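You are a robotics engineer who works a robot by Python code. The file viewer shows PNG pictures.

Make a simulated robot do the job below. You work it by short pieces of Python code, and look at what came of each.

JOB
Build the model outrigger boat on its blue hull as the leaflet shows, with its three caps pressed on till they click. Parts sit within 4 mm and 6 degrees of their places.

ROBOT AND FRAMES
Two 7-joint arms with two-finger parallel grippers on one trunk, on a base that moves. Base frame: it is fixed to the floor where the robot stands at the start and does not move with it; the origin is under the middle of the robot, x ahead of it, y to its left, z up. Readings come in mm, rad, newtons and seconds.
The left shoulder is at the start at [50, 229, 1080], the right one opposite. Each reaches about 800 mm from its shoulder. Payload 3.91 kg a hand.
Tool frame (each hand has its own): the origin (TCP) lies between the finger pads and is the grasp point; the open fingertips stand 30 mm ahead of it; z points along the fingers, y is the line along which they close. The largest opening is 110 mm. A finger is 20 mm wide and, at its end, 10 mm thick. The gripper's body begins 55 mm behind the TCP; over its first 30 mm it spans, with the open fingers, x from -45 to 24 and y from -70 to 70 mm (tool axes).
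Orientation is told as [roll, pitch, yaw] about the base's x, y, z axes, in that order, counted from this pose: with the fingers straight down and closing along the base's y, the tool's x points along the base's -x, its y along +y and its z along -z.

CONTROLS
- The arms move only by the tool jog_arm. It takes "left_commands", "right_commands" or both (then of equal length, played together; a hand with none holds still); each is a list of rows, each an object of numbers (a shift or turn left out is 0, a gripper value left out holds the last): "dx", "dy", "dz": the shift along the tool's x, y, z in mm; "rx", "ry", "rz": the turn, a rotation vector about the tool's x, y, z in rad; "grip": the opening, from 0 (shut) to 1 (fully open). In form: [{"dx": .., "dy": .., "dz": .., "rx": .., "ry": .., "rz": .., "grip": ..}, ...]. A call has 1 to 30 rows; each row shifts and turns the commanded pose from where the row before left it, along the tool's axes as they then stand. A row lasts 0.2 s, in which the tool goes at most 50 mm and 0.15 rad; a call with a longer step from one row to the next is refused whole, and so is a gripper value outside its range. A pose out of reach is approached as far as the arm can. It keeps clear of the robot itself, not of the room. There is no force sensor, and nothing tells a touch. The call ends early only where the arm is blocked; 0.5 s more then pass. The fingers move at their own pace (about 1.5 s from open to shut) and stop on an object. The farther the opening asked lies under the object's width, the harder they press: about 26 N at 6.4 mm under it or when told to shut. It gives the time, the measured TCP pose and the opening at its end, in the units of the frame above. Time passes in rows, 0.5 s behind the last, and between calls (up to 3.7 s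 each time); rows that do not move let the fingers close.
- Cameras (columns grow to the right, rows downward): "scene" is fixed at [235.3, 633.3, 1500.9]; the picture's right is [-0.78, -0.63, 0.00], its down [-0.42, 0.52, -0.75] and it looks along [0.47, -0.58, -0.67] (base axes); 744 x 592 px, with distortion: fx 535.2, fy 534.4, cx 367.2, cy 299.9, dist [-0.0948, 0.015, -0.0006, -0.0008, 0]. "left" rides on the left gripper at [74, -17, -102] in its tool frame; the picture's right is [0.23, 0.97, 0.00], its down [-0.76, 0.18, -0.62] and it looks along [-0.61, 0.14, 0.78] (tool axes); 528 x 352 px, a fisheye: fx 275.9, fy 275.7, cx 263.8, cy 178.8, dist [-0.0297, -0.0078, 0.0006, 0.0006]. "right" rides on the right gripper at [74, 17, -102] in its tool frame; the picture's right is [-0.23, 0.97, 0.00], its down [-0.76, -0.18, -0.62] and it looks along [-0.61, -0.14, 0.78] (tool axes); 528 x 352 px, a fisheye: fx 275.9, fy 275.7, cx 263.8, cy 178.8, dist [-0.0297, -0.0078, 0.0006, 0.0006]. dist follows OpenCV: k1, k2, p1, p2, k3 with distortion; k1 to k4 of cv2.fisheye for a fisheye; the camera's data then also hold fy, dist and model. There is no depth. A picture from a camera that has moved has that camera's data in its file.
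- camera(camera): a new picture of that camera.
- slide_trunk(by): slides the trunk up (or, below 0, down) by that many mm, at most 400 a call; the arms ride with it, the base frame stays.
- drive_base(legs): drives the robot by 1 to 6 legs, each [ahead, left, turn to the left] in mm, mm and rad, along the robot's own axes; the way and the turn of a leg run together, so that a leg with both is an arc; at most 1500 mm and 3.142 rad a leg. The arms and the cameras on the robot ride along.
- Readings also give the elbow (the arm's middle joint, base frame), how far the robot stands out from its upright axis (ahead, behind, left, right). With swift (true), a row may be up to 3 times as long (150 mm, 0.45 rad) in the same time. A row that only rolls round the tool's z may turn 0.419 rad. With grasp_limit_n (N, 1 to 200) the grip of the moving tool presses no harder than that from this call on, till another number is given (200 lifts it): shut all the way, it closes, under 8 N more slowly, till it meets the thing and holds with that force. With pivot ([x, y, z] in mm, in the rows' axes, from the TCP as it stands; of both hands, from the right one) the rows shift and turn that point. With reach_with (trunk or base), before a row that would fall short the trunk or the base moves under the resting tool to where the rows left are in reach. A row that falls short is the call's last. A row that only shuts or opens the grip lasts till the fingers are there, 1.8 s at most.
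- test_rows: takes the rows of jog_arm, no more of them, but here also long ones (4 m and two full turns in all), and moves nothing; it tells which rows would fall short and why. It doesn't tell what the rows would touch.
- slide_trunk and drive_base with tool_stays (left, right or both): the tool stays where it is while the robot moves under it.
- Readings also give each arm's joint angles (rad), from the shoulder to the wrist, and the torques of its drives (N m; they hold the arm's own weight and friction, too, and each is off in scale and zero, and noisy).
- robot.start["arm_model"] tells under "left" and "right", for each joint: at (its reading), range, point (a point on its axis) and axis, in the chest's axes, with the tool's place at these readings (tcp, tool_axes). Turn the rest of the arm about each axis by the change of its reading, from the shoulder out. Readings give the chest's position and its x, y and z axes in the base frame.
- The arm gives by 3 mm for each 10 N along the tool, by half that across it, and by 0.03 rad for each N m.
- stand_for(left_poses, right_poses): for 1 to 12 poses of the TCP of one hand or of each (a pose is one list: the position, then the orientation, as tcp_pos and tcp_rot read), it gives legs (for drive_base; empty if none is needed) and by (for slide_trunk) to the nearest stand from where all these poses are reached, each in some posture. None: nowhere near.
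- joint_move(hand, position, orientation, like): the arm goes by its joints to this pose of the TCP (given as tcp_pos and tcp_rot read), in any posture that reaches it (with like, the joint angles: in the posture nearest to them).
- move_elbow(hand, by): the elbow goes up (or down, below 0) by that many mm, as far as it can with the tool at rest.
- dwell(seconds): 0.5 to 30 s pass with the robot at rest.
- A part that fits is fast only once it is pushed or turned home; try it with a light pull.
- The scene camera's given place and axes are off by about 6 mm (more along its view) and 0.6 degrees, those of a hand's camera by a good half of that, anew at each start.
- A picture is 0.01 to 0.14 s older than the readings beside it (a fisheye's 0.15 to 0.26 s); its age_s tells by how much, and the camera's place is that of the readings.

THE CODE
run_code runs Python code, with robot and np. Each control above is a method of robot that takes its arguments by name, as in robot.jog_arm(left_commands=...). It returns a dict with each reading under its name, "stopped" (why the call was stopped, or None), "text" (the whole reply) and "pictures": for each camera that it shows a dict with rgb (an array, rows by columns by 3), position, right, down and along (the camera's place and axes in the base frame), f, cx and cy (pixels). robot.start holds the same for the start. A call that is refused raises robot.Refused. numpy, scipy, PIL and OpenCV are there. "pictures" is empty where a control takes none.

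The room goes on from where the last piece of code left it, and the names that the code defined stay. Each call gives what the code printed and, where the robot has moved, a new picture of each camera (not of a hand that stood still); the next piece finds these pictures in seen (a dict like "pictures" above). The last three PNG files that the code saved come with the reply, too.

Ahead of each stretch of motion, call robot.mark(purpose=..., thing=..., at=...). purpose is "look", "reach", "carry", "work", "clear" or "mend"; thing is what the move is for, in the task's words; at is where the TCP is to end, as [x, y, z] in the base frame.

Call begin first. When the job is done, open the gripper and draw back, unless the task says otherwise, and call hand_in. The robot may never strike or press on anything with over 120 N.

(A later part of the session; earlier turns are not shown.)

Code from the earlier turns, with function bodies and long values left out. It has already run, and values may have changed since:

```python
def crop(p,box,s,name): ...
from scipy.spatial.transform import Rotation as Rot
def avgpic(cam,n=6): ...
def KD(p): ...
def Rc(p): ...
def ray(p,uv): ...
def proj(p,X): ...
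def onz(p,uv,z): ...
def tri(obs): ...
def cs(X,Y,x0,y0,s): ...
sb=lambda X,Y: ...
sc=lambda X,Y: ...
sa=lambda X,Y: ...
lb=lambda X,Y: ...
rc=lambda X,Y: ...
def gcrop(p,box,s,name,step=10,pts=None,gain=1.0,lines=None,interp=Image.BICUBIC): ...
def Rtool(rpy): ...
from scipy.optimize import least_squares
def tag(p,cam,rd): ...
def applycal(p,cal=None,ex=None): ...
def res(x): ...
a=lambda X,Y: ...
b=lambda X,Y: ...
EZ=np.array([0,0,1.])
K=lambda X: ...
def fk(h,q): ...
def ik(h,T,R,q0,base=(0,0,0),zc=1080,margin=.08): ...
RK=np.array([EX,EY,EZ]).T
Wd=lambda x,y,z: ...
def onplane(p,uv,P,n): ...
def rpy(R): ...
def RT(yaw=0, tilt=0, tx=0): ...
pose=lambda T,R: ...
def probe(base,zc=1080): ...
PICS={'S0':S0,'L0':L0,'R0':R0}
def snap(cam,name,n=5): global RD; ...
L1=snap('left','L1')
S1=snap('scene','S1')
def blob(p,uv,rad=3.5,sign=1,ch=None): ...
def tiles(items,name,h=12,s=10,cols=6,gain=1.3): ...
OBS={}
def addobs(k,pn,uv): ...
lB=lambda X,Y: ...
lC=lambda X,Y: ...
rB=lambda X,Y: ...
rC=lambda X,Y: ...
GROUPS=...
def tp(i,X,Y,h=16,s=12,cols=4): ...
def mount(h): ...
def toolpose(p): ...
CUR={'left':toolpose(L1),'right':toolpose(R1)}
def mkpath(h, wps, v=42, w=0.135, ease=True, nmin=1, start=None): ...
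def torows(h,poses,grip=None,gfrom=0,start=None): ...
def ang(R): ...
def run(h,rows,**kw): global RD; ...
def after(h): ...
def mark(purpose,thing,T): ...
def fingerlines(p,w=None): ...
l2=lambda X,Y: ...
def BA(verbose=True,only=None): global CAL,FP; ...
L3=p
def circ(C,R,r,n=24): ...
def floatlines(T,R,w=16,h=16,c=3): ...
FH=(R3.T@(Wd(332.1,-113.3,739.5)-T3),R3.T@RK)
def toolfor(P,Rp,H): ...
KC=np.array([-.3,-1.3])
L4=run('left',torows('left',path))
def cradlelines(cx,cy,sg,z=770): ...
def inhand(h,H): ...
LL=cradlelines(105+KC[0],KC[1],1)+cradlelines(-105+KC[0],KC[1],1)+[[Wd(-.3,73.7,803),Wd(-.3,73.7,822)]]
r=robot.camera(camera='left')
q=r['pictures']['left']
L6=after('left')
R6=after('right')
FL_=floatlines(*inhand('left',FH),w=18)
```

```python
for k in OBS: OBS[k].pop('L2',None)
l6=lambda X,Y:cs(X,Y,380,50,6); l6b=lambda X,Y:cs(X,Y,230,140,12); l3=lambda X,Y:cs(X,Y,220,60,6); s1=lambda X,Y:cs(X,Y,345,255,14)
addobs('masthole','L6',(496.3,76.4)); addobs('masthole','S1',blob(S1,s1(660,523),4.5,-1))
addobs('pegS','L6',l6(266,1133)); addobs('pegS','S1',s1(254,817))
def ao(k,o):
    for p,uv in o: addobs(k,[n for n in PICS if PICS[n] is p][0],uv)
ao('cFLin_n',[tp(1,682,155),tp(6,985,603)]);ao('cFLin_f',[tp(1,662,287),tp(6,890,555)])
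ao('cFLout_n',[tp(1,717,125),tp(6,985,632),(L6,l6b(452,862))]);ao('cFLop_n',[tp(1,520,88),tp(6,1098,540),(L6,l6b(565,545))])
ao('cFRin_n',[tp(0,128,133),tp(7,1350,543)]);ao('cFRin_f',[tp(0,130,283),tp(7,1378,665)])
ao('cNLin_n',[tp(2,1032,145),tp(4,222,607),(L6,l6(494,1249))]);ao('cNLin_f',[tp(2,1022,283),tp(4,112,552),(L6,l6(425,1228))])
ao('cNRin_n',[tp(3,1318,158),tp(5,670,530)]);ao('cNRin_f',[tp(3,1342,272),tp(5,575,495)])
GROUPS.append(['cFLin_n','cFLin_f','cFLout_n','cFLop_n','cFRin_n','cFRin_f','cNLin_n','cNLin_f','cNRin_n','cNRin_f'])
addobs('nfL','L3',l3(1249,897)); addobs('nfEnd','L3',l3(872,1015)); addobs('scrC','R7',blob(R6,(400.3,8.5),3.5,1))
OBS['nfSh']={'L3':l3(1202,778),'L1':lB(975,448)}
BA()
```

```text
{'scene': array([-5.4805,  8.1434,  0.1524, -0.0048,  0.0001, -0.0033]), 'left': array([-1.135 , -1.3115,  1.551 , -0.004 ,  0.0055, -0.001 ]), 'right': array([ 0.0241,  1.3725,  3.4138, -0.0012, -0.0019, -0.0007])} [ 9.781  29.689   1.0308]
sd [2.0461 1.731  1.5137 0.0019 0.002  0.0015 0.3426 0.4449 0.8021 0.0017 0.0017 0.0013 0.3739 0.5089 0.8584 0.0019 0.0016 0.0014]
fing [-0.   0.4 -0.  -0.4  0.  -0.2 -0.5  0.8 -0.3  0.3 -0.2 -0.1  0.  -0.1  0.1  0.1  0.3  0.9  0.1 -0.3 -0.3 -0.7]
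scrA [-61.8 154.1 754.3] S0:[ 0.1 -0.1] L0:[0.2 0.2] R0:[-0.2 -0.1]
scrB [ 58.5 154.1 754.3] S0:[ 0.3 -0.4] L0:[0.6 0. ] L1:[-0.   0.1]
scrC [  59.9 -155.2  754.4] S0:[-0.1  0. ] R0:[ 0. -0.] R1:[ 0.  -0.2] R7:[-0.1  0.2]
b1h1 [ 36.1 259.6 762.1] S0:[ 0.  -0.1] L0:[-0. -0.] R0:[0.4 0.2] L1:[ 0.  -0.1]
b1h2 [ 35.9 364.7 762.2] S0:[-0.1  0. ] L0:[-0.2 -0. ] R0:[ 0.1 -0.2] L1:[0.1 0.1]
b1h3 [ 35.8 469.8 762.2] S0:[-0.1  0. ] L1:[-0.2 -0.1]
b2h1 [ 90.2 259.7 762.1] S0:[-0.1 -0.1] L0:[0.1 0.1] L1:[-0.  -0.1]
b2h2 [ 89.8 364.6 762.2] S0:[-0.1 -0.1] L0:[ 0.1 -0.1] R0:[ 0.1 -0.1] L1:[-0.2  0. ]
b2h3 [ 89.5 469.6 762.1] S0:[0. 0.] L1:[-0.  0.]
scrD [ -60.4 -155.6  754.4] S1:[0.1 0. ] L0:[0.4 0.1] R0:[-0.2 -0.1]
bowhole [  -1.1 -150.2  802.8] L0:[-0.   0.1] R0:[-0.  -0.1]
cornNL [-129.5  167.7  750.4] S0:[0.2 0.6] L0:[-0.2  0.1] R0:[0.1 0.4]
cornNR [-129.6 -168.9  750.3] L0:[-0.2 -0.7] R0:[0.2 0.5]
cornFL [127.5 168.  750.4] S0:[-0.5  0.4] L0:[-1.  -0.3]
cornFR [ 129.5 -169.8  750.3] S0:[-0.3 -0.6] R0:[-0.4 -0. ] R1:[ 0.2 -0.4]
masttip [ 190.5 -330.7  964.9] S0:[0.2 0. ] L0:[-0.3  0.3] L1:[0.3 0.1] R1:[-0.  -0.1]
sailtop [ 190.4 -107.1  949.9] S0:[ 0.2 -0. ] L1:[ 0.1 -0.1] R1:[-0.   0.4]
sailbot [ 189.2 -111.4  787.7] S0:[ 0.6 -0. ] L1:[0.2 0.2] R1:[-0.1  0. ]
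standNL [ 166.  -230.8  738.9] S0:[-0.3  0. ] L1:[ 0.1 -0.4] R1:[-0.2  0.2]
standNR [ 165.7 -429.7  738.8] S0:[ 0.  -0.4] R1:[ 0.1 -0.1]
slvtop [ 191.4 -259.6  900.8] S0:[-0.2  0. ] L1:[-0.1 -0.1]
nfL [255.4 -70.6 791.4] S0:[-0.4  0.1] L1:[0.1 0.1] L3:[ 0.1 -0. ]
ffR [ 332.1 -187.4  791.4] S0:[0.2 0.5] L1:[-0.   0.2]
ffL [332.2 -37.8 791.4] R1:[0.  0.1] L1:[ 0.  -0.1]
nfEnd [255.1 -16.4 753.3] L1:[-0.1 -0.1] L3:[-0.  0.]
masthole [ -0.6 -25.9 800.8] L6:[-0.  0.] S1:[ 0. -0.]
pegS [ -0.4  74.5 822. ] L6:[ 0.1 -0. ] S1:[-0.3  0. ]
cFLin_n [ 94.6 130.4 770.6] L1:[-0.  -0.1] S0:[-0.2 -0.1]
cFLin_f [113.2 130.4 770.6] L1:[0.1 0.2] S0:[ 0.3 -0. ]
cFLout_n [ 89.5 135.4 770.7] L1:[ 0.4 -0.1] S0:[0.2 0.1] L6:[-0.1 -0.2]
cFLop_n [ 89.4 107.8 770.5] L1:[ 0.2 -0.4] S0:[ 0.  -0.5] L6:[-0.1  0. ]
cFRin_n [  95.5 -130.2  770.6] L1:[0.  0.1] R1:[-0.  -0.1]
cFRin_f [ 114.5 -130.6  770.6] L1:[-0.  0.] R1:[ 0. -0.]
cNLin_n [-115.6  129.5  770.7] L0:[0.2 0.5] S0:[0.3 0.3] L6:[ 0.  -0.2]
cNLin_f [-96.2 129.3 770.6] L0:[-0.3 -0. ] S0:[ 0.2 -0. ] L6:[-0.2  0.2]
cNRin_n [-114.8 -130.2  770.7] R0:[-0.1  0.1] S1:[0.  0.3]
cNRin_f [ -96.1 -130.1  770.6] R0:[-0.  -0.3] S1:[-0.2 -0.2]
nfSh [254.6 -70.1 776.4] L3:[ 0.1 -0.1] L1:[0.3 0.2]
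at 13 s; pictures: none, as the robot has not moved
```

```python
from scipy.ndimage import map_coordinates, gaussian_filter
RB=RK@Rot.from_euler('z',.17,degrees=True).as_matrix(); OB_=Wd(-.7,-.4,0)
Bw=lambda x,y,z:OB_+RB@np.array([x,y,z],float)
Bk=lambda X:np.round(RB.T@(X-OB_),2)
def edges(p,a,b,n=12,rng=3,ch=None,pol=0,curve=None):
    # subpixel edge points near the pixel segment a-b (or a pixel polyline)
    img=p['rgb'].astype(float)
    if curve is None: pts=np.linspace(a,b,n)
    else: pts=np.array(curve,float)
    tg=np.gradient(pts,axis=0); tg/=np.linalg.norm(tg,axis=1,keepdims=True); out=[]; s=np.arange(-rng-1,rng+1.01,.1)
    for c,t in zip(pts,tg):
        nr=np.array([-t[1],t[0]]); prof=0
        for k in(-1,0,1):
            xy=c+k*t*.8+s[:,None]*nr
            x0,y0=np.maximum(np.floor(xy.min(0)).astype(int)-6,0); sub=img[y0:y0+int(2*rng)+20,x0:x0+int(2*rng)+20]
            prof=prof+np.stack([map_coordinates(sub[...,j],[xy[:,1]-y0,xy[:,0]-x0],order=3,mode='nearest') for j in range(3)],1)
        g=(prof[10:]-prof[:-10]); ss=s[5:-5]
        g=np.linalg.norm(g,axis=1) if ch is None else (np.abs(g@ch) if pol==0 else pol*(g@ch))
        g=np.where(np.abs(ss)<=rng,g,0); i=g.argmax(); w=np.clip(g-.7*g[i],0,None)*(np.abs(ss-ss[i])<1); out.append(c+nr*(w@ss)/w.sum())
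    return np.array(out)
def sil(p,uv,C,a,verts=None,r=0):
    d=np.atleast_2d(ray(p,uv)); n=np.cross(a,d); n/=np.linalg.norm(n,axis=1,keepdims=True); e=n@(p['position']-C); n=n*np.sign(e)[:,None]
    return np.abs(e)-r-((n@np.array(verts).T).max(1) if verts is not None else 0)
def cres(p,uv,C,a,r):
    X=np.atleast_2d(onplane(p,uv,C,a)); return np.linalg.norm(X-C,axis=1)-r
def octv(R,w,h,c): return [R@[sx*x,0,sz*z] for sx in(-1,1) for sz in(-1,1) for x,z in((w/2,h/2-c),(w/2-c,h/2))]
Y=np.array([.5,.5,-1.])
P_,R_=inhand('left',FH)
cur=lambda p,P,R,x,z,y0,y1,n=14: proj(p,[P+R@[x,y,z] for y in np.linspace(y0,y1,n)])
E6=np.r_[edges(L6,0,0,curve=cur(L6,P_,R_,9,10,-8,45),ch=Y),edges(L6,0,0,curve=cur(L6,P_,R_,-9,10,-8,45),ch=Y)]
E7=np.r_[edges(R6,0,0,curve=cur(R6,P_,R_,-9,3,-118,30),ch=Y,rng=2),edges(R6,0,0,curve=cur(R6,P_,R_,9,13,-118,-90,5),ch=Y,rng=2),edges(R6,0,0,curve=cur(R6,P_,R_,9,13,-25,25,6),ch=Y,rng=2)]
Pn=Wd(255,-145.4,739)
E3=np.r_[edges(L3,0,0,curve=cur(L3,Pn,RK,9,3,20,120),ch=Y,rng=4),edges(L3,0,0,curve=cur(L3,Pn,RK,-8,13,30,68,7),ch=Y,rng=4),edges(L3,0,0,curve=cur(L3,Pn,RK,-8,13,104,122,4),ch=Y,rng=4)]
E1=np.r_[edges(L1,0,0,curve=cur(L1,Pn,RK,9,13,22,60,6),ch=Y,rng=2),edges(L1,0,0,curve=cur(L1,Pn,RK,9,13,92,122,6),ch=Y,rng=2),edges(L1,0,0,curve=cur(L1,Pn,RK,-9,3,22,122,10),ch=Y,rng=2)]
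r7=lambda X,Y:cs(X,Y,390,0,13)
def fres(x):
    R=R_@Rot.from_rotvec(x[3:6]).as_matrix(); P=P_+R_@x[:3]; w,h,c,zs,rp=x[6:11]; r=[]
    for p,E,sg in((L6,E6,.15),(R6,E7,.4)): r.append(sil(p,E,P+R@[0,0,h/2],R[:,1],octv(R,w,h,c))/sg)
    ax=R[:,2]; C=P+R@[0,75,0]
    r.append(cres(L6,[l6b(320,240),l6b(400,258),l6b(455,305)],C+h*ax,ax,rp)/.3)
    r.append(cres(L6,[l6b(290,555),l6b(360,568),l6b(182,710),l6b(438,720),l6b(400,765)],C+zs*ax,ax,rp)/.3)
    r.append(sil(L6,[l6b(463,400),l6b(445,550)],C,ax,r=rp)/.3)
    r.append((proj(L6,C+ax*(zs+15))-l6b(235,905))/1.5)
    r.append((proj(R6,P+R@[0,-75,zs+15])-r7(1052,420))/.7)
    Rn=RK@Rot.from_euler('z',x[13]).as_matrix(); Pq=Pn+RK@[x[11],x[12],x[14]]
    for p,E,sg in((L3,E3,.2),(L1,E1,.4)): r.append(sil(p,E,Pq+Rn@[0,0,h/2],Rn[:,1],octv(Rn,w,h,c))/sg)
    C=Pq+Rn@[0,75,0]
    r.append(cres(L3,[l3(1128,548),l3(1180,570),l3(1085,570)],C+h*EZ,EZ,rp)/.3)
    r.append(cres(L3,[l3(1215,714),l3(1277,765),l3(1127,785),l3(1165,842),l3(1160,730)],C+zs*EZ,EZ,rp)/.3)
    r.append((proj(L1,C+EZ*(zs+15))-lB(970,495))/.5); r.append((proj(L3,C+EZ*(zs+15))-l3(1249,897))/1.)
    r.append([(w-18)/1,(h-16)/1.5,(c-3)/1,x[14]/.5])
    return np.concatenate(r)
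s=least_squares(fres,np.r_[np.zeros(6),18,16,3,38,6,0,0,0,0],loss='soft_l1',x_scale=np.r_[1,1,1,.01,.01,.01,np.ones(7),.01,1])
print(s.x.round(3),np.degrees(s.x[3:6]),np.sqrt(np.diag(np.linalg.inv(s.jac.T@s.jac))).round(3)); print(s.fun.round(1))
Rf=R_@Rot.from_rotvec(s.x[3:6]).as_matrix(); Pf=P_+R_@s.x[:3]; w_,h_=s.x[6:8]
print('ends (axis)',Bk(Pf+Rf@[0,-129,h_/2]),Bk(Pf+Rf@[0,129,h_/2]))
NF=Pn+RK@s.x[[11,12,14]]; print('near float',K(NF),np.degrees(s.x[13]))
gcrop(L6,(230,0,340,240),5,'a.png',gain=1.6,pts=E6,lines=[proj(L6,l) for l in floatlines(Pf,Rf,w_,h_)])
gcrop(R6,(390,0,510,60),13,'b.png',gain=1.2,pts=E7,lines=[proj(R6,l) for l in floatlines(Pf,Rf,w_,h_)])
```

```text
[ 1.881  2.173 -3.063  0.012 -0.118  0.005 18.276 14.553  2.919 37.514  6.442  0.957 -0.456  0.005  1.092] [ 0.6648 -6.7769  0.2822] [0.093 0.481 0.59  0.007 0.01  0.002 0.114 0.958 0.496 0.686 0.148 0.156 0.247 0.002 0.538]
[ 0.5  0.1  0.5  0.   0.4  0.1  0.1  0.3 -0.2  0.   0.2 -0.3 -0.4 -0.   0.   0.2  0.1 -0.1 -0.1  0.5 -0.  -0.2  0.2  0.2  0.1  0.3  0.6  0.   0.1  0.  -0.4
 -0.2  0.   0.1  0.3 -0.1 -0.4 -0.2 -0.3 -0.5 -0.5 -0.3 -0.   0.  -0.4 -0.7 -0.2 -0.7  0.  -0.4 -0.6  0.3 -0.5 -0.4 -0.3  0.1 -0.1  0.3 -4.6 -0.2  0.1 -0.5
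 -1.7  1.5  1.7 -1.4 -0.6 -0.1 -0.4 -0.4  0.7  0.6  0.3  0.4  0.7  0.2  0.6 -0.3  0.   2.1  0.6  0.3  0.2  0.   0.1  0.4  0.4  0.8  0.9  0.6  0.5  0.6 -2.1
 -1.5 -1.3 -1.  -0.3  0.1 -1.8 -1.7 -1.9 -1.8 -1.5 -1.7 -1.8 -2.3 -0.8 -2.  -1.3 -1.1 -1.5 -3.7 -3.9 -3.2  2.8 -0.   2.4 -1.5  1.   0.1  1.4  0.1 -0.3  1.2
  0.8  1.4  0.3 -1.  -0.1  2.2]
ends (axis) [ 107.15 -128.13  792.98] [106.73 129.85 796.3 ]
near float [ 256.  -145.9  740.1] 0.26092388517525433
at 13 s; pictures: a.png, b.png
```

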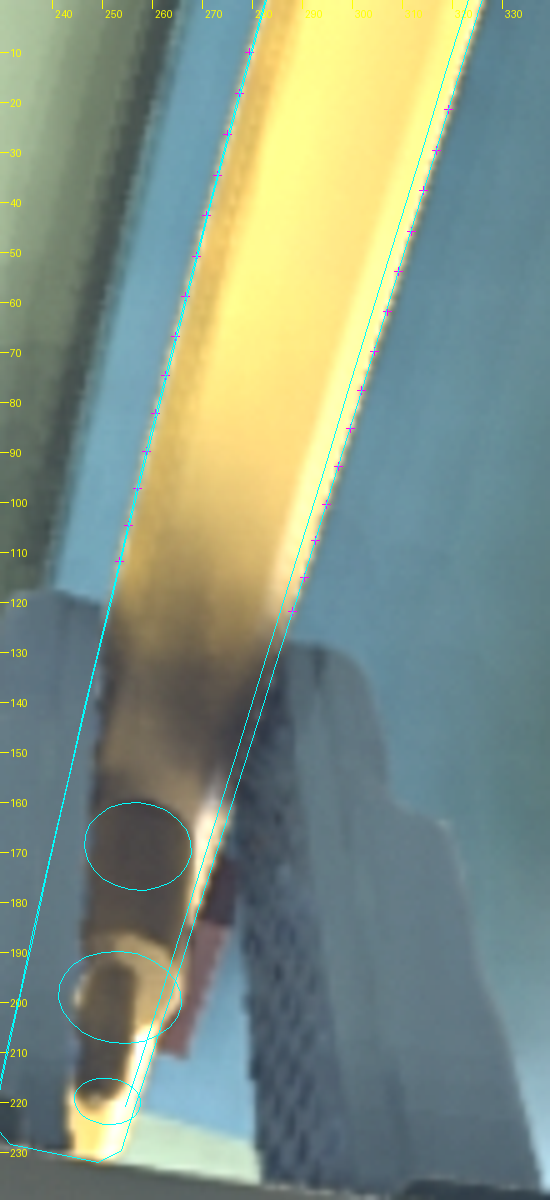

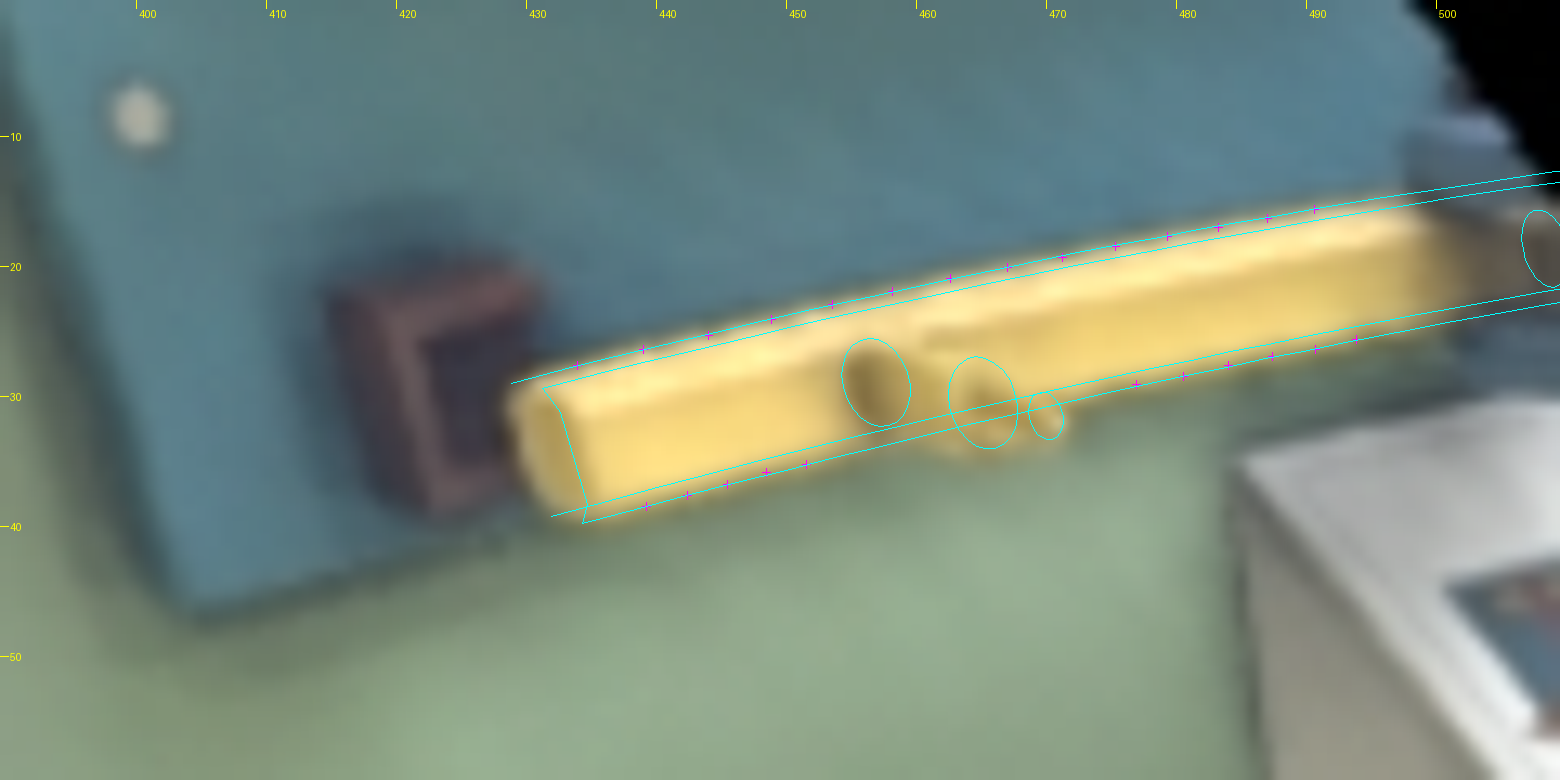

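```python
S5=snap('scene','S5',8)
gcrop(S5,(350,235,390,265),25,'a.png',gain=1.3,step=5,lines=[proj(S5,l) for l in floatlines(Pf,Rf,w_,h_)])
print(K(onz(L3,cs(255,160,0,0,1)+.5,754.6)))
def fres2(x):
    R=R_@Rot.from_rotvec(x[3:6]).as_matrix(); P=P_+R_@x[:3]
    g=R_.T@(P+R@[0,61,10]-(P_+R_@[0,61,10]))
    return np.r_[fres(x),(g[1]-.5)/.4,(g[2]-.0)/.5]
s=least_squares(fres2,s.x,loss='linear',x_scale=np.r_[1,1,1,.01,.01,.01,np.ones(7),.01,1])
print(s.x.round(3),np.degrees(s.x[3:6]))
Rf2=R_@Rot.from_rotvec(s.x[3:6]).as_matrix(); Pf2=P_+R_@s.x[:3]; w_,h_=s.x[6:8]
print('ends (axis)',Bk(Pf2+Rf2@[0,-129,h_/2]),Bk(Pf2+Rf2@[0,129,h_/2]))
gcrop(S5,(350,235,390,265),25,'b.png',gain=1.3,step=5,lines=[proj(S5,l) for l in floatlines(Pf2,Rf2,w_,h_)])
print(K(tri([(R6,r7(1052,420)),(S5,np.array([364.2,245.3]))])[0]))
```

```text
[333.8 -43.1 754.6]
[ 1.843  1.196 -2.1    0.022 -0.121  0.005 18.136 13.881  2.554 37.178  6.245  0.977 -0.596  0.004  1.485] [ 1.2731 -6.9303  0.3003]
ends (axis) [ 107.25 -129.15  792.25] [106.58 128.78 798.29]
[100.8 -75.6 842.1]
at 13 s; pictures: a.png, b.png
```

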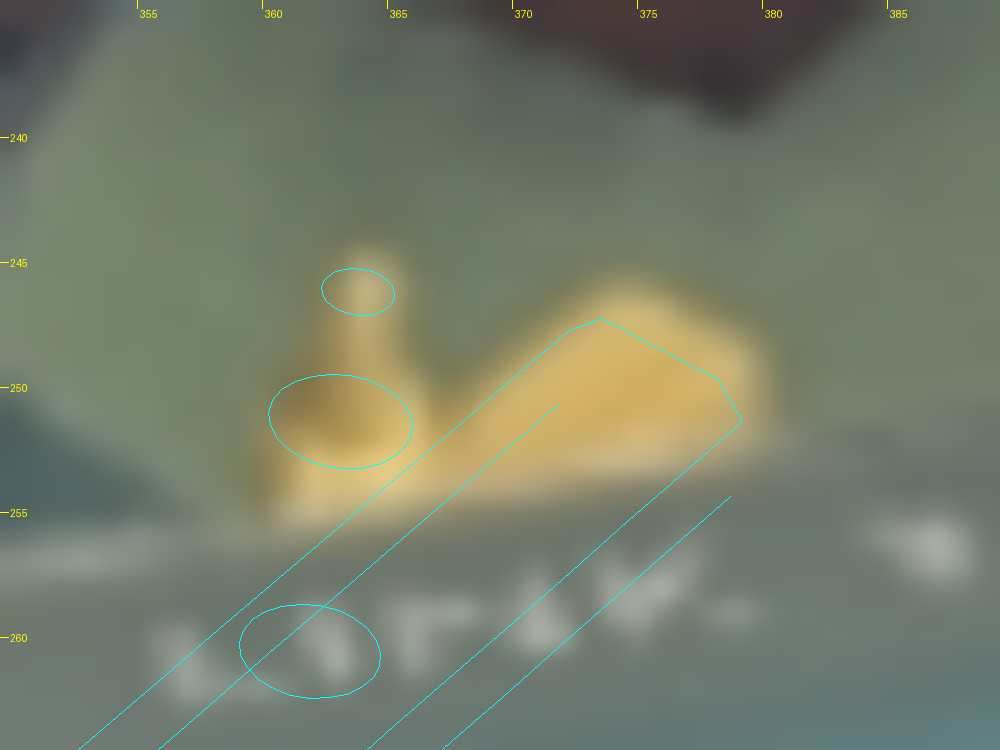

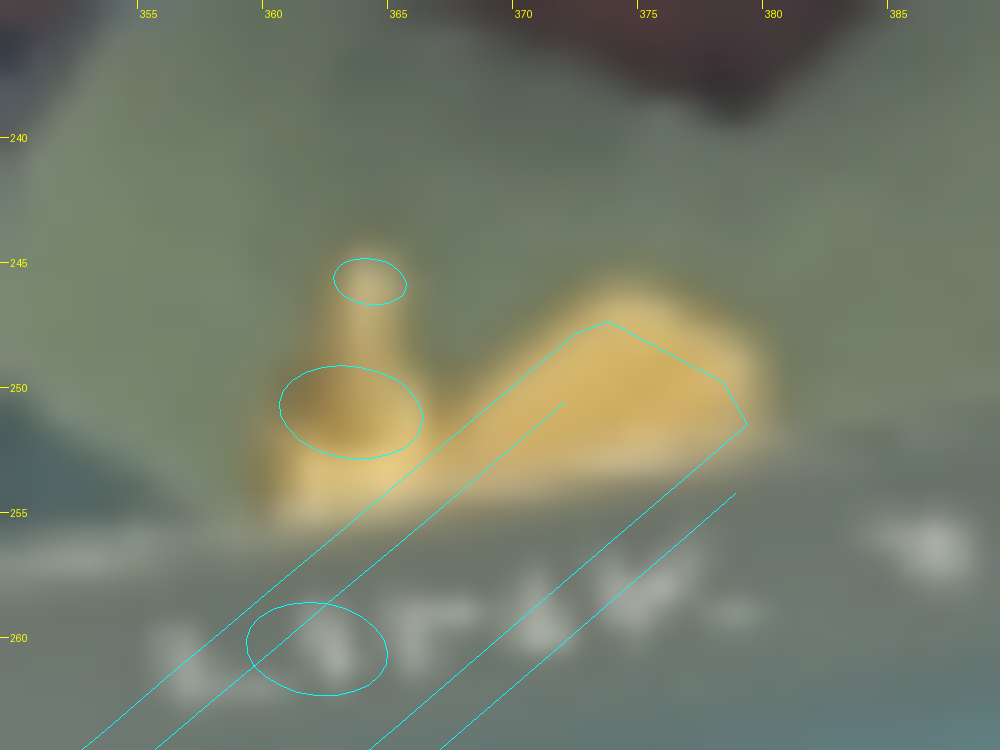

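```python
def held(h,P,Rp): T,R=CUR[h]; return (R.T@(P-T),R.T@Rp)
Rf=RB@Rot.from_euler('z',.1,degrees=True).as_matrix()@Rot.from_euler('x',.4,degrees=True).as_matrix()@Rot.from_euler('y',-6.6,degrees=True).as_matrix()
FH=held('left',Bw(106.8,-.4,797)-Rf@[0,0,7.5],Rf)
def go(h,wps,grip=None,gfrom=0,v=42,w=.135,tail=2,extra=[],**kw):
    rows=torows(h,mkpath(h,wps,v=v,w=w),grip,gfrom)+extra+[{}]*tail
    p=run(h,rows,**kw); T,R=wps[-1]; print('  err',(RK.T@(CUR[h][0]-T)).round(2),np.degrees(Rot.from_matrix(RK.T@CUR[h][1]@R.T@RK).as_rotvec()).round(2)); return p
w1=toolfor(Bw(105.1,0,776),RB,FH); w2=toolfor(Bw(105.1,0,764.5),RB,FH)
mark('carry','far float',w2[0])
rows=torows('left',mkpath('left',[w1],v=10,w=.07,ease=False)+mkpath('left',[w2],v=4,ease=False,start=w1))+[{}]*2
L8=run('left',rows); print(K(w2[0]),ang(w2[1])); R8=after('right'); S8=snap('scene','S8')
def cradle(cx,sg,z=770.6): return [[Bw(cx+x,sg*y,z) for x,y in((-9.7,108),(-9.7,130.3),(9.7,130.3),(9.7,108),(15,108),(15,136),(-15,136),(-15,108),(-9.7,108))]]
FL_=floatlines(*inhand('left',FH),w=18,h=15)
gcrop(L8,(220,100,340,240),8,'a.png',gain=1.6,lines=[proj(L8,l) for l in FL_+cradle(105,1)])
gcrop(R8,(390,0,510,60),13,'b.png',gain=1.2,lines=[proj(R8,l) for l in FL_+cradle(105,-1)])
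```

```text
L8 t 14.0 tcp [102.   60.1 801.1] read [101.4  60.1 801.2] ang [90.03  3.45 -0.6 ] w 17.4 
  q [ 1.494  1.065 -1.787  1.998 -1.778  1.297 -0.384] tau [ 7.94 -0.01  6.85  1.05 -0.06  0.02  0.16] elbow [ -40.8  323.1 1065.5] chest [349.2, -116.7, 1082.5]
[102.3  60.5 800.9] [90.0321  3.5592 -0.3555]
R9 t 14.0 tcp [  33.2 -391.1 1099.4] read [  33.3 -390.9 1099.5] ang [-12.41  -0.12  -0.  ] w 109.8 
  q [ 1.857  0.7   -1.292  1.648 -1.292  2.005 -2.1  ] tau [ 8.77 -1.1   7.23 -1.05  0.11  0.07  0.1 ] elbow [-162.2 -572.7 1157.7] chest [349.2, -116.7, 1082.5]
at 14 s; pictures: scene, left, a.png, b.png
```

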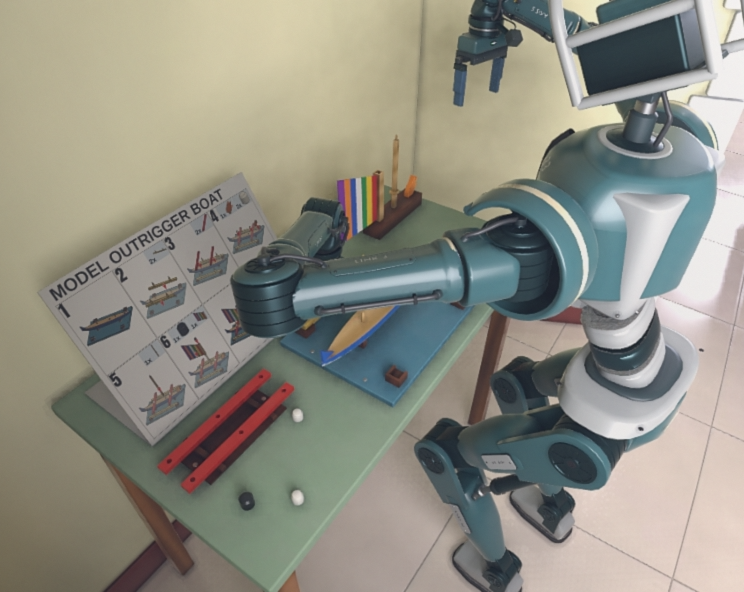

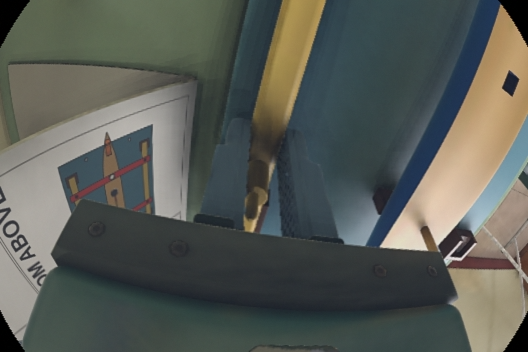

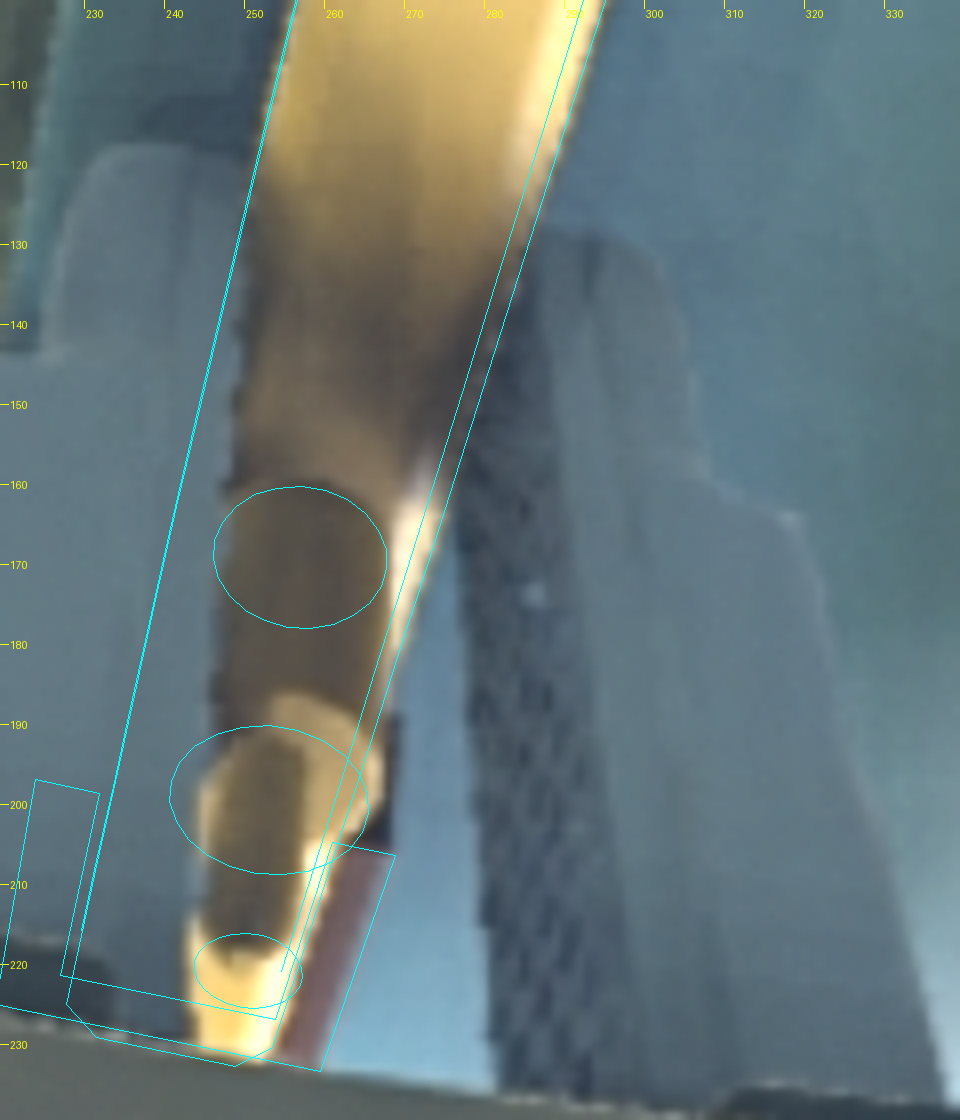

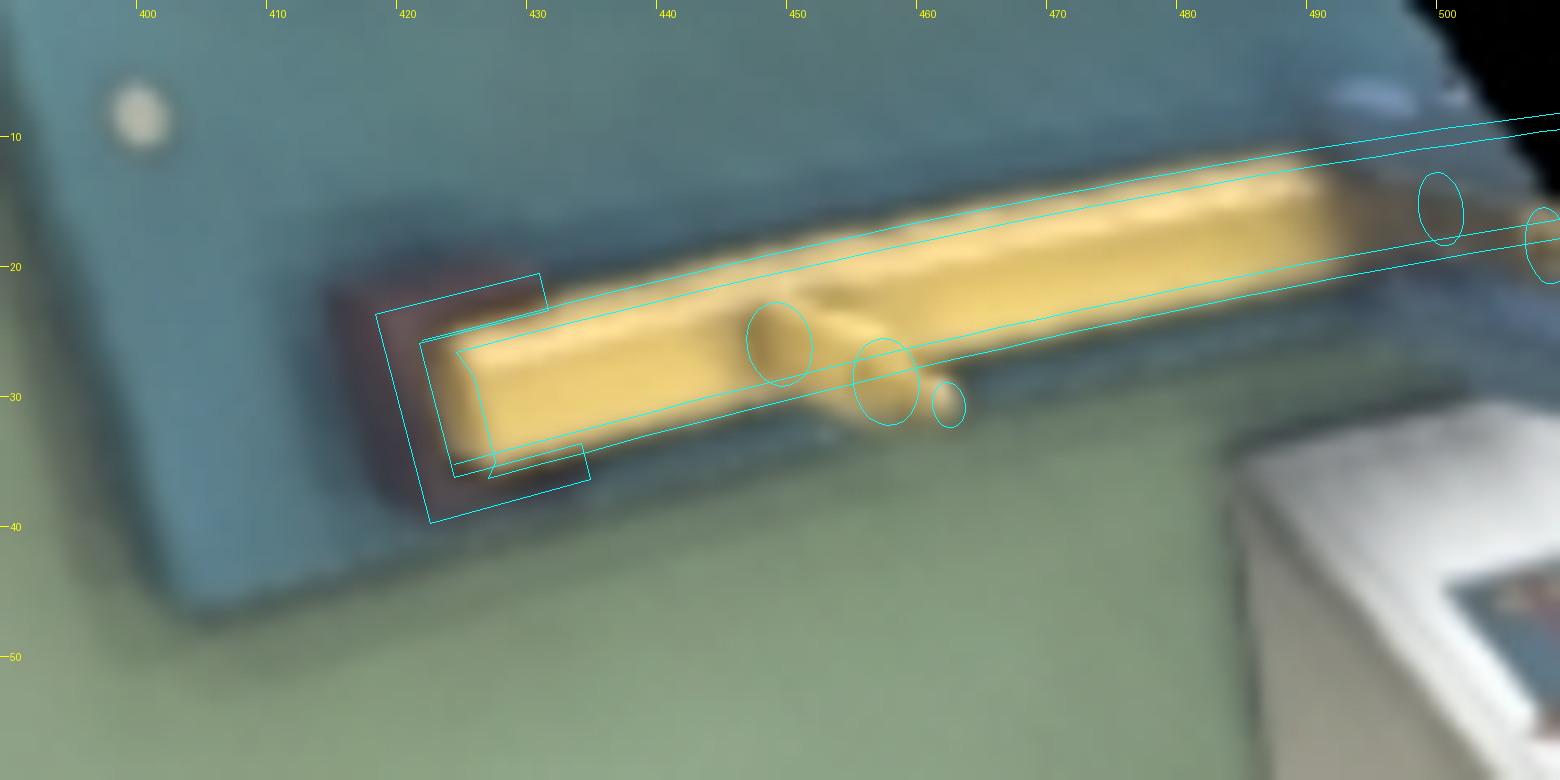

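```python
T,R=CUR['left']
mark('carry','far float',T-[0,0,2])
Td=T-[0,0,2]
RD=robot.jog_arm(left_commands=torows('left',[(Td,R)])+[{}])
mark('clear','far float',Td+[0,0,60])
RD=robot.jog_arm(left_commands=[{'grip':.29}]); CUR['left']=(Td,R)
Rg=RT(90.26,0,-8); tip=Wd(256,-77,743.5); Tg=tip-30*Rg[:,2]; Tpre=Tg-55*Rg[:,2]
mark('reach','near float',Tg)
L10=go('left',[(Td-55*R[:,2],R),(Wd(125,0,930),RT(90,0,-3)),(Wd(200,-45,945),Rg),(Wd(254,-56,895),Rg),(Tpre,Rg)])
R10=after('right'); S10=snap('scene','S10')
gcrop(L10,(150,0,400,240),5,'a.png',gain=1.5,lines=[proj(L10,l) for l in floatlines(Wd(256,-145.9,740),RK,18,15)])
FL_=floatlines(Bw(105,0,763),RB,w=18,h=15)
gcrop(R10,(390,0,528,60),11,'b.png',gain=1.2,lines=[proj(R10,l) for l in FL_])
gcrop(S10,(280,240,400,350),10,'c.png',gain=1.3,lines=[proj(S10,l) for l in FL_])
```

```text
L10 t 17.8 tcp [256.7 -65.5 827.5] read [255.9 -64.5 827. ] ang [90.15 -0.21 -7.75] w 32.1 
  q [ 1.491  0.494 -1.653  1.114 -1.485  1.333 -0.747] tau [13.1  -0.15  6.62  0.14 -0.07 -0.03  0.18] elbow [  45.1  168.7 1058.2] chest [350.6, -116.3, 1081.3]
  err [ 0.66 -0.36 -0.2 ] [ 0.25  0.19 -0.14]
R11 t 17.8 tcp [  33.2 -391.1 1099.5] read [  33.3 -390.9 1099.6] ang [-12.41  -0.09  -0.01] w 109.8 
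  q [ 1.857  0.698 -1.292  1.646 -1.292  2.007 -2.1  ] tau [ 8.42 -1.03  7.24 -1.19  0.1   0.08  0.08] elbow [-162.2 -572.7 1157.7] chest [350.6, -116.3, 1081.3]
at 18 s; pictures: scene, left, a.png, b.png, c.png
```

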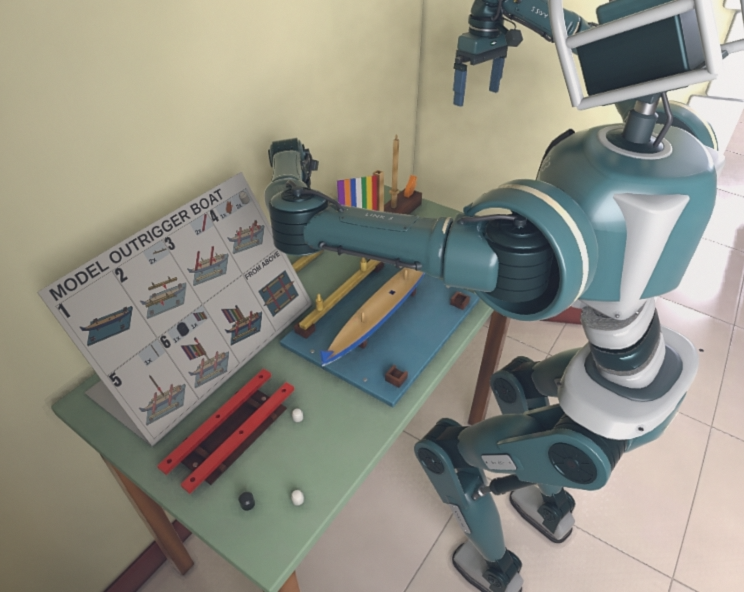

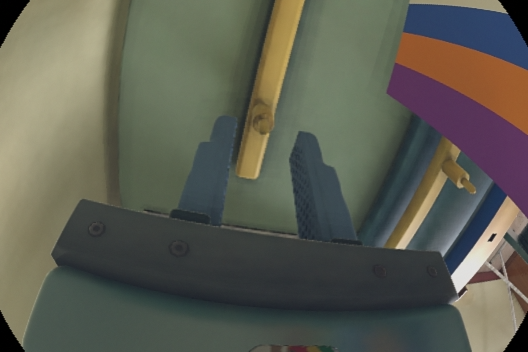

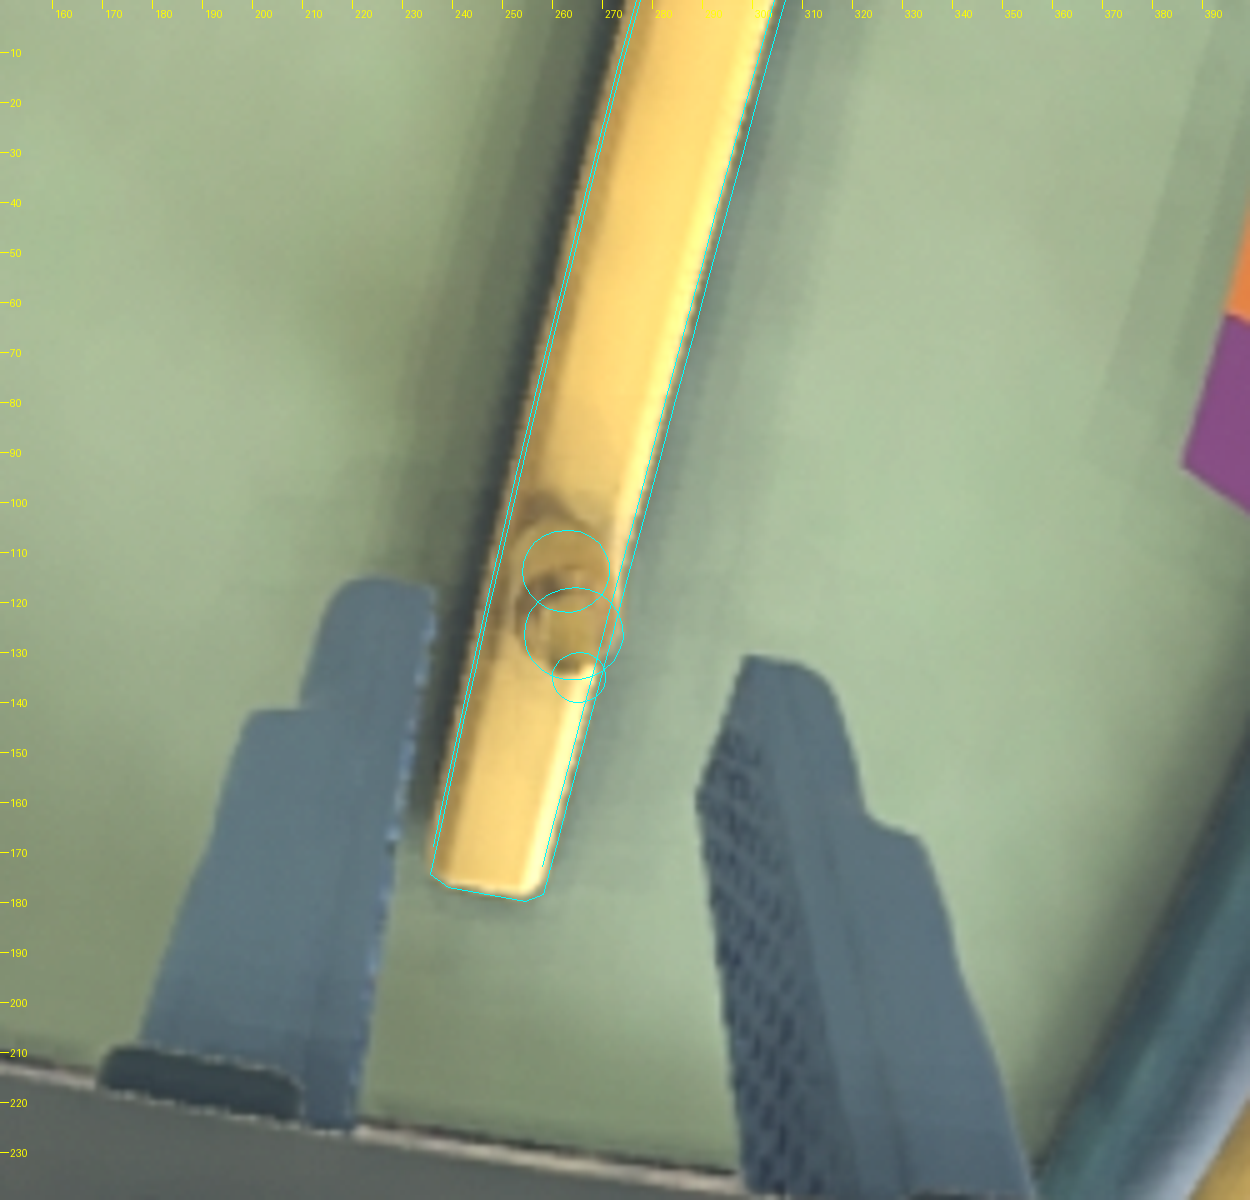

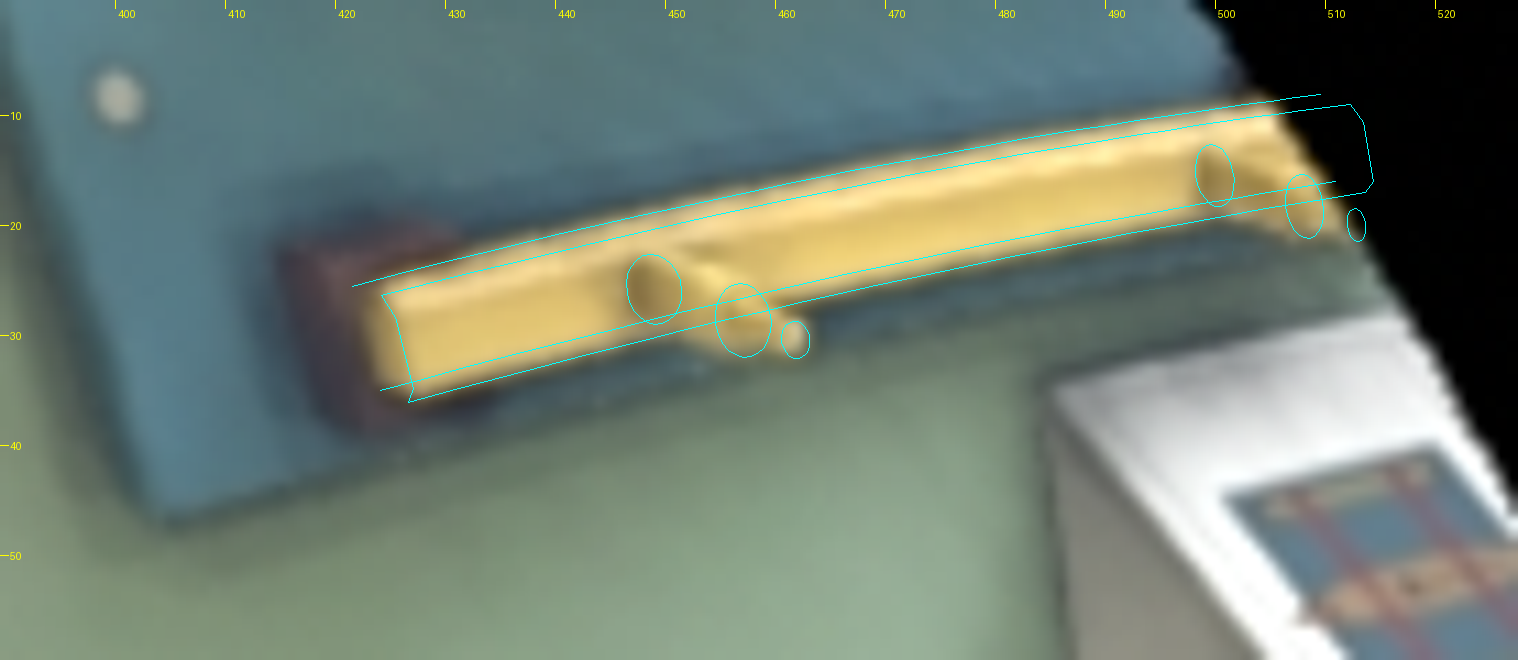

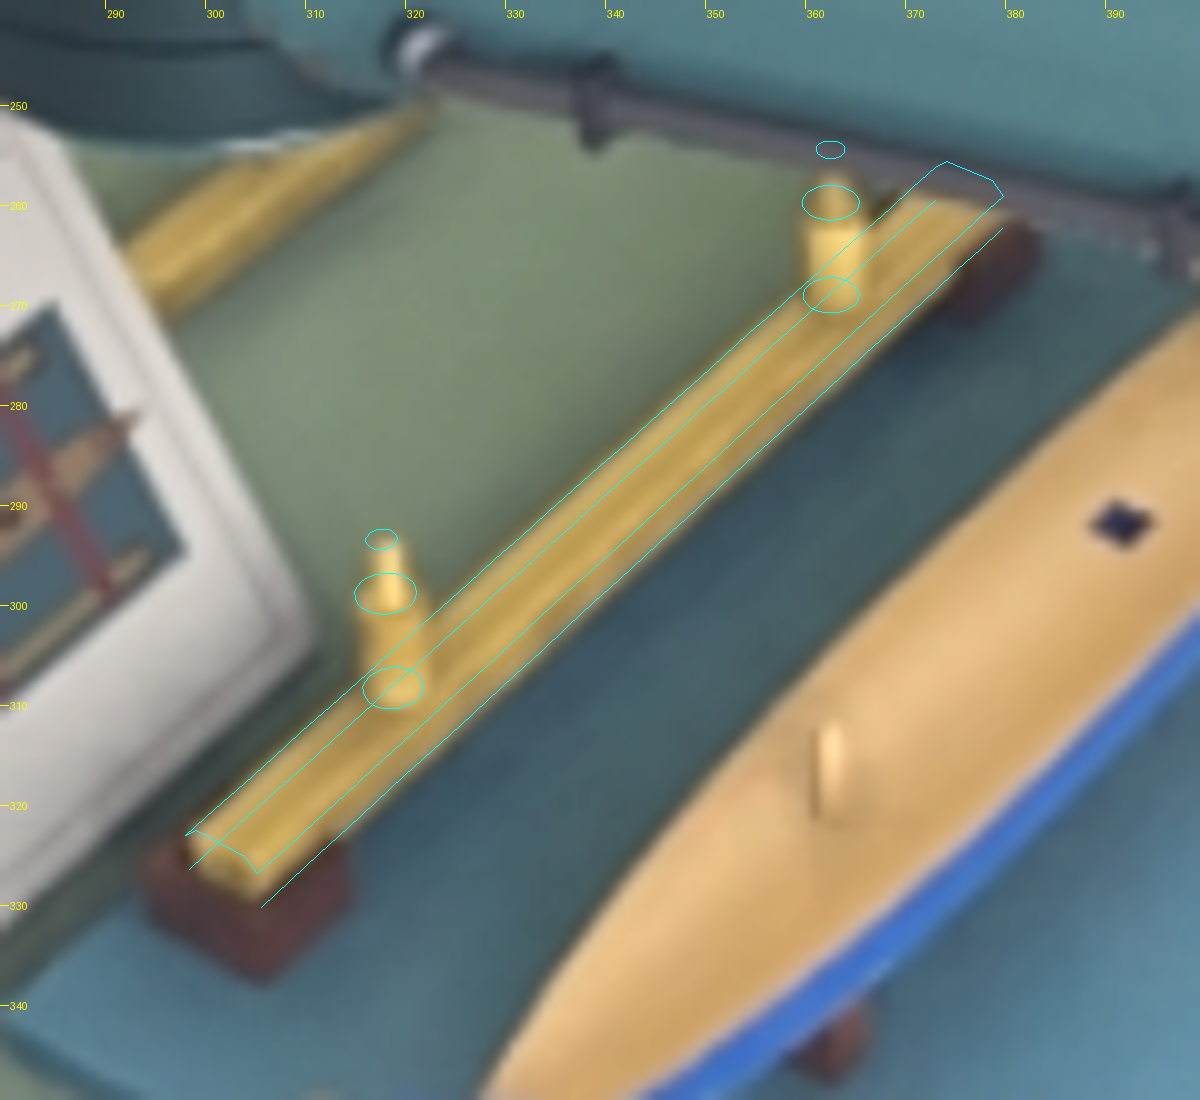

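```python
def floatlines(T,R,w=18,h=15,c=3):
    L=[]
    for x,z in((-w/2,c),(w/2,c),(-w/2,h-c),(w/2,h-c)): L.append([T+R@[x,y,z] for y in np.linspace(-129,129,30)])
    for y in(-129,129): L.append([T+R@[x,y,z] for x,z in((-w/2,h-c),(-w/2+c,h),(w/2-c,h),(w/2,h-c))])
    for y in(-75,75): L+= [circ(T+R@[0,y,h],R,6.2),circ(T+R@[0,y,37.4],R,6.2),circ(T+R@[0,y,51],R,3)]
    return L
tip=Wd(256.3,-77,743.5); Tg=tip-30*Rg[:,2]
mark('reach','near float',Tg)
L12=go('left',[(Tg,Rg)],v=25,extra=[{},{'grip':0.}],tail=1)
Pn=Wd(256.3,-146.3,739.3); Rn=RK@Rot.from_euler('z',.26,degrees=True).as_matrix()
gcrop(L12,(200,0,360,240),6,'a.png',gain=1.6,lines=[proj(L12,l) for l in floatlines(Pn,Rn)])
gcrop(L10,(220,80,300,190),10,'b.png',gain=1.6,lines=[proj(L10,l) for l in floatlines(Pn,Rn)])
gcrop(L10,(380,110,528,270),7,'c.png',gain=1.6,lines=[proj(L10,l) for l in floatlines(Bw(105,0,762),RB)])
```

```text
L12 t 19.8 tcp [255.1 -73.  773.9] read [254.5 -73.1 773.7] ang [89.98 -0.   -8.08] w 16.9 
  q [ 1.396  0.447 -1.669  1.04  -1.518  1.239 -0.773] tau [13.54  0.31  6.58  0.47  0.    0.04  0.12] elbow [  44.1  153.2 1029.7] chest [350.6, -116.3, 1081.3]
  err [-1.17 -0.14  0.65] [-0.08 -0.04 -0.28]
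at 20 s; pictures: scene, left, a.png, b.png, c.png
```

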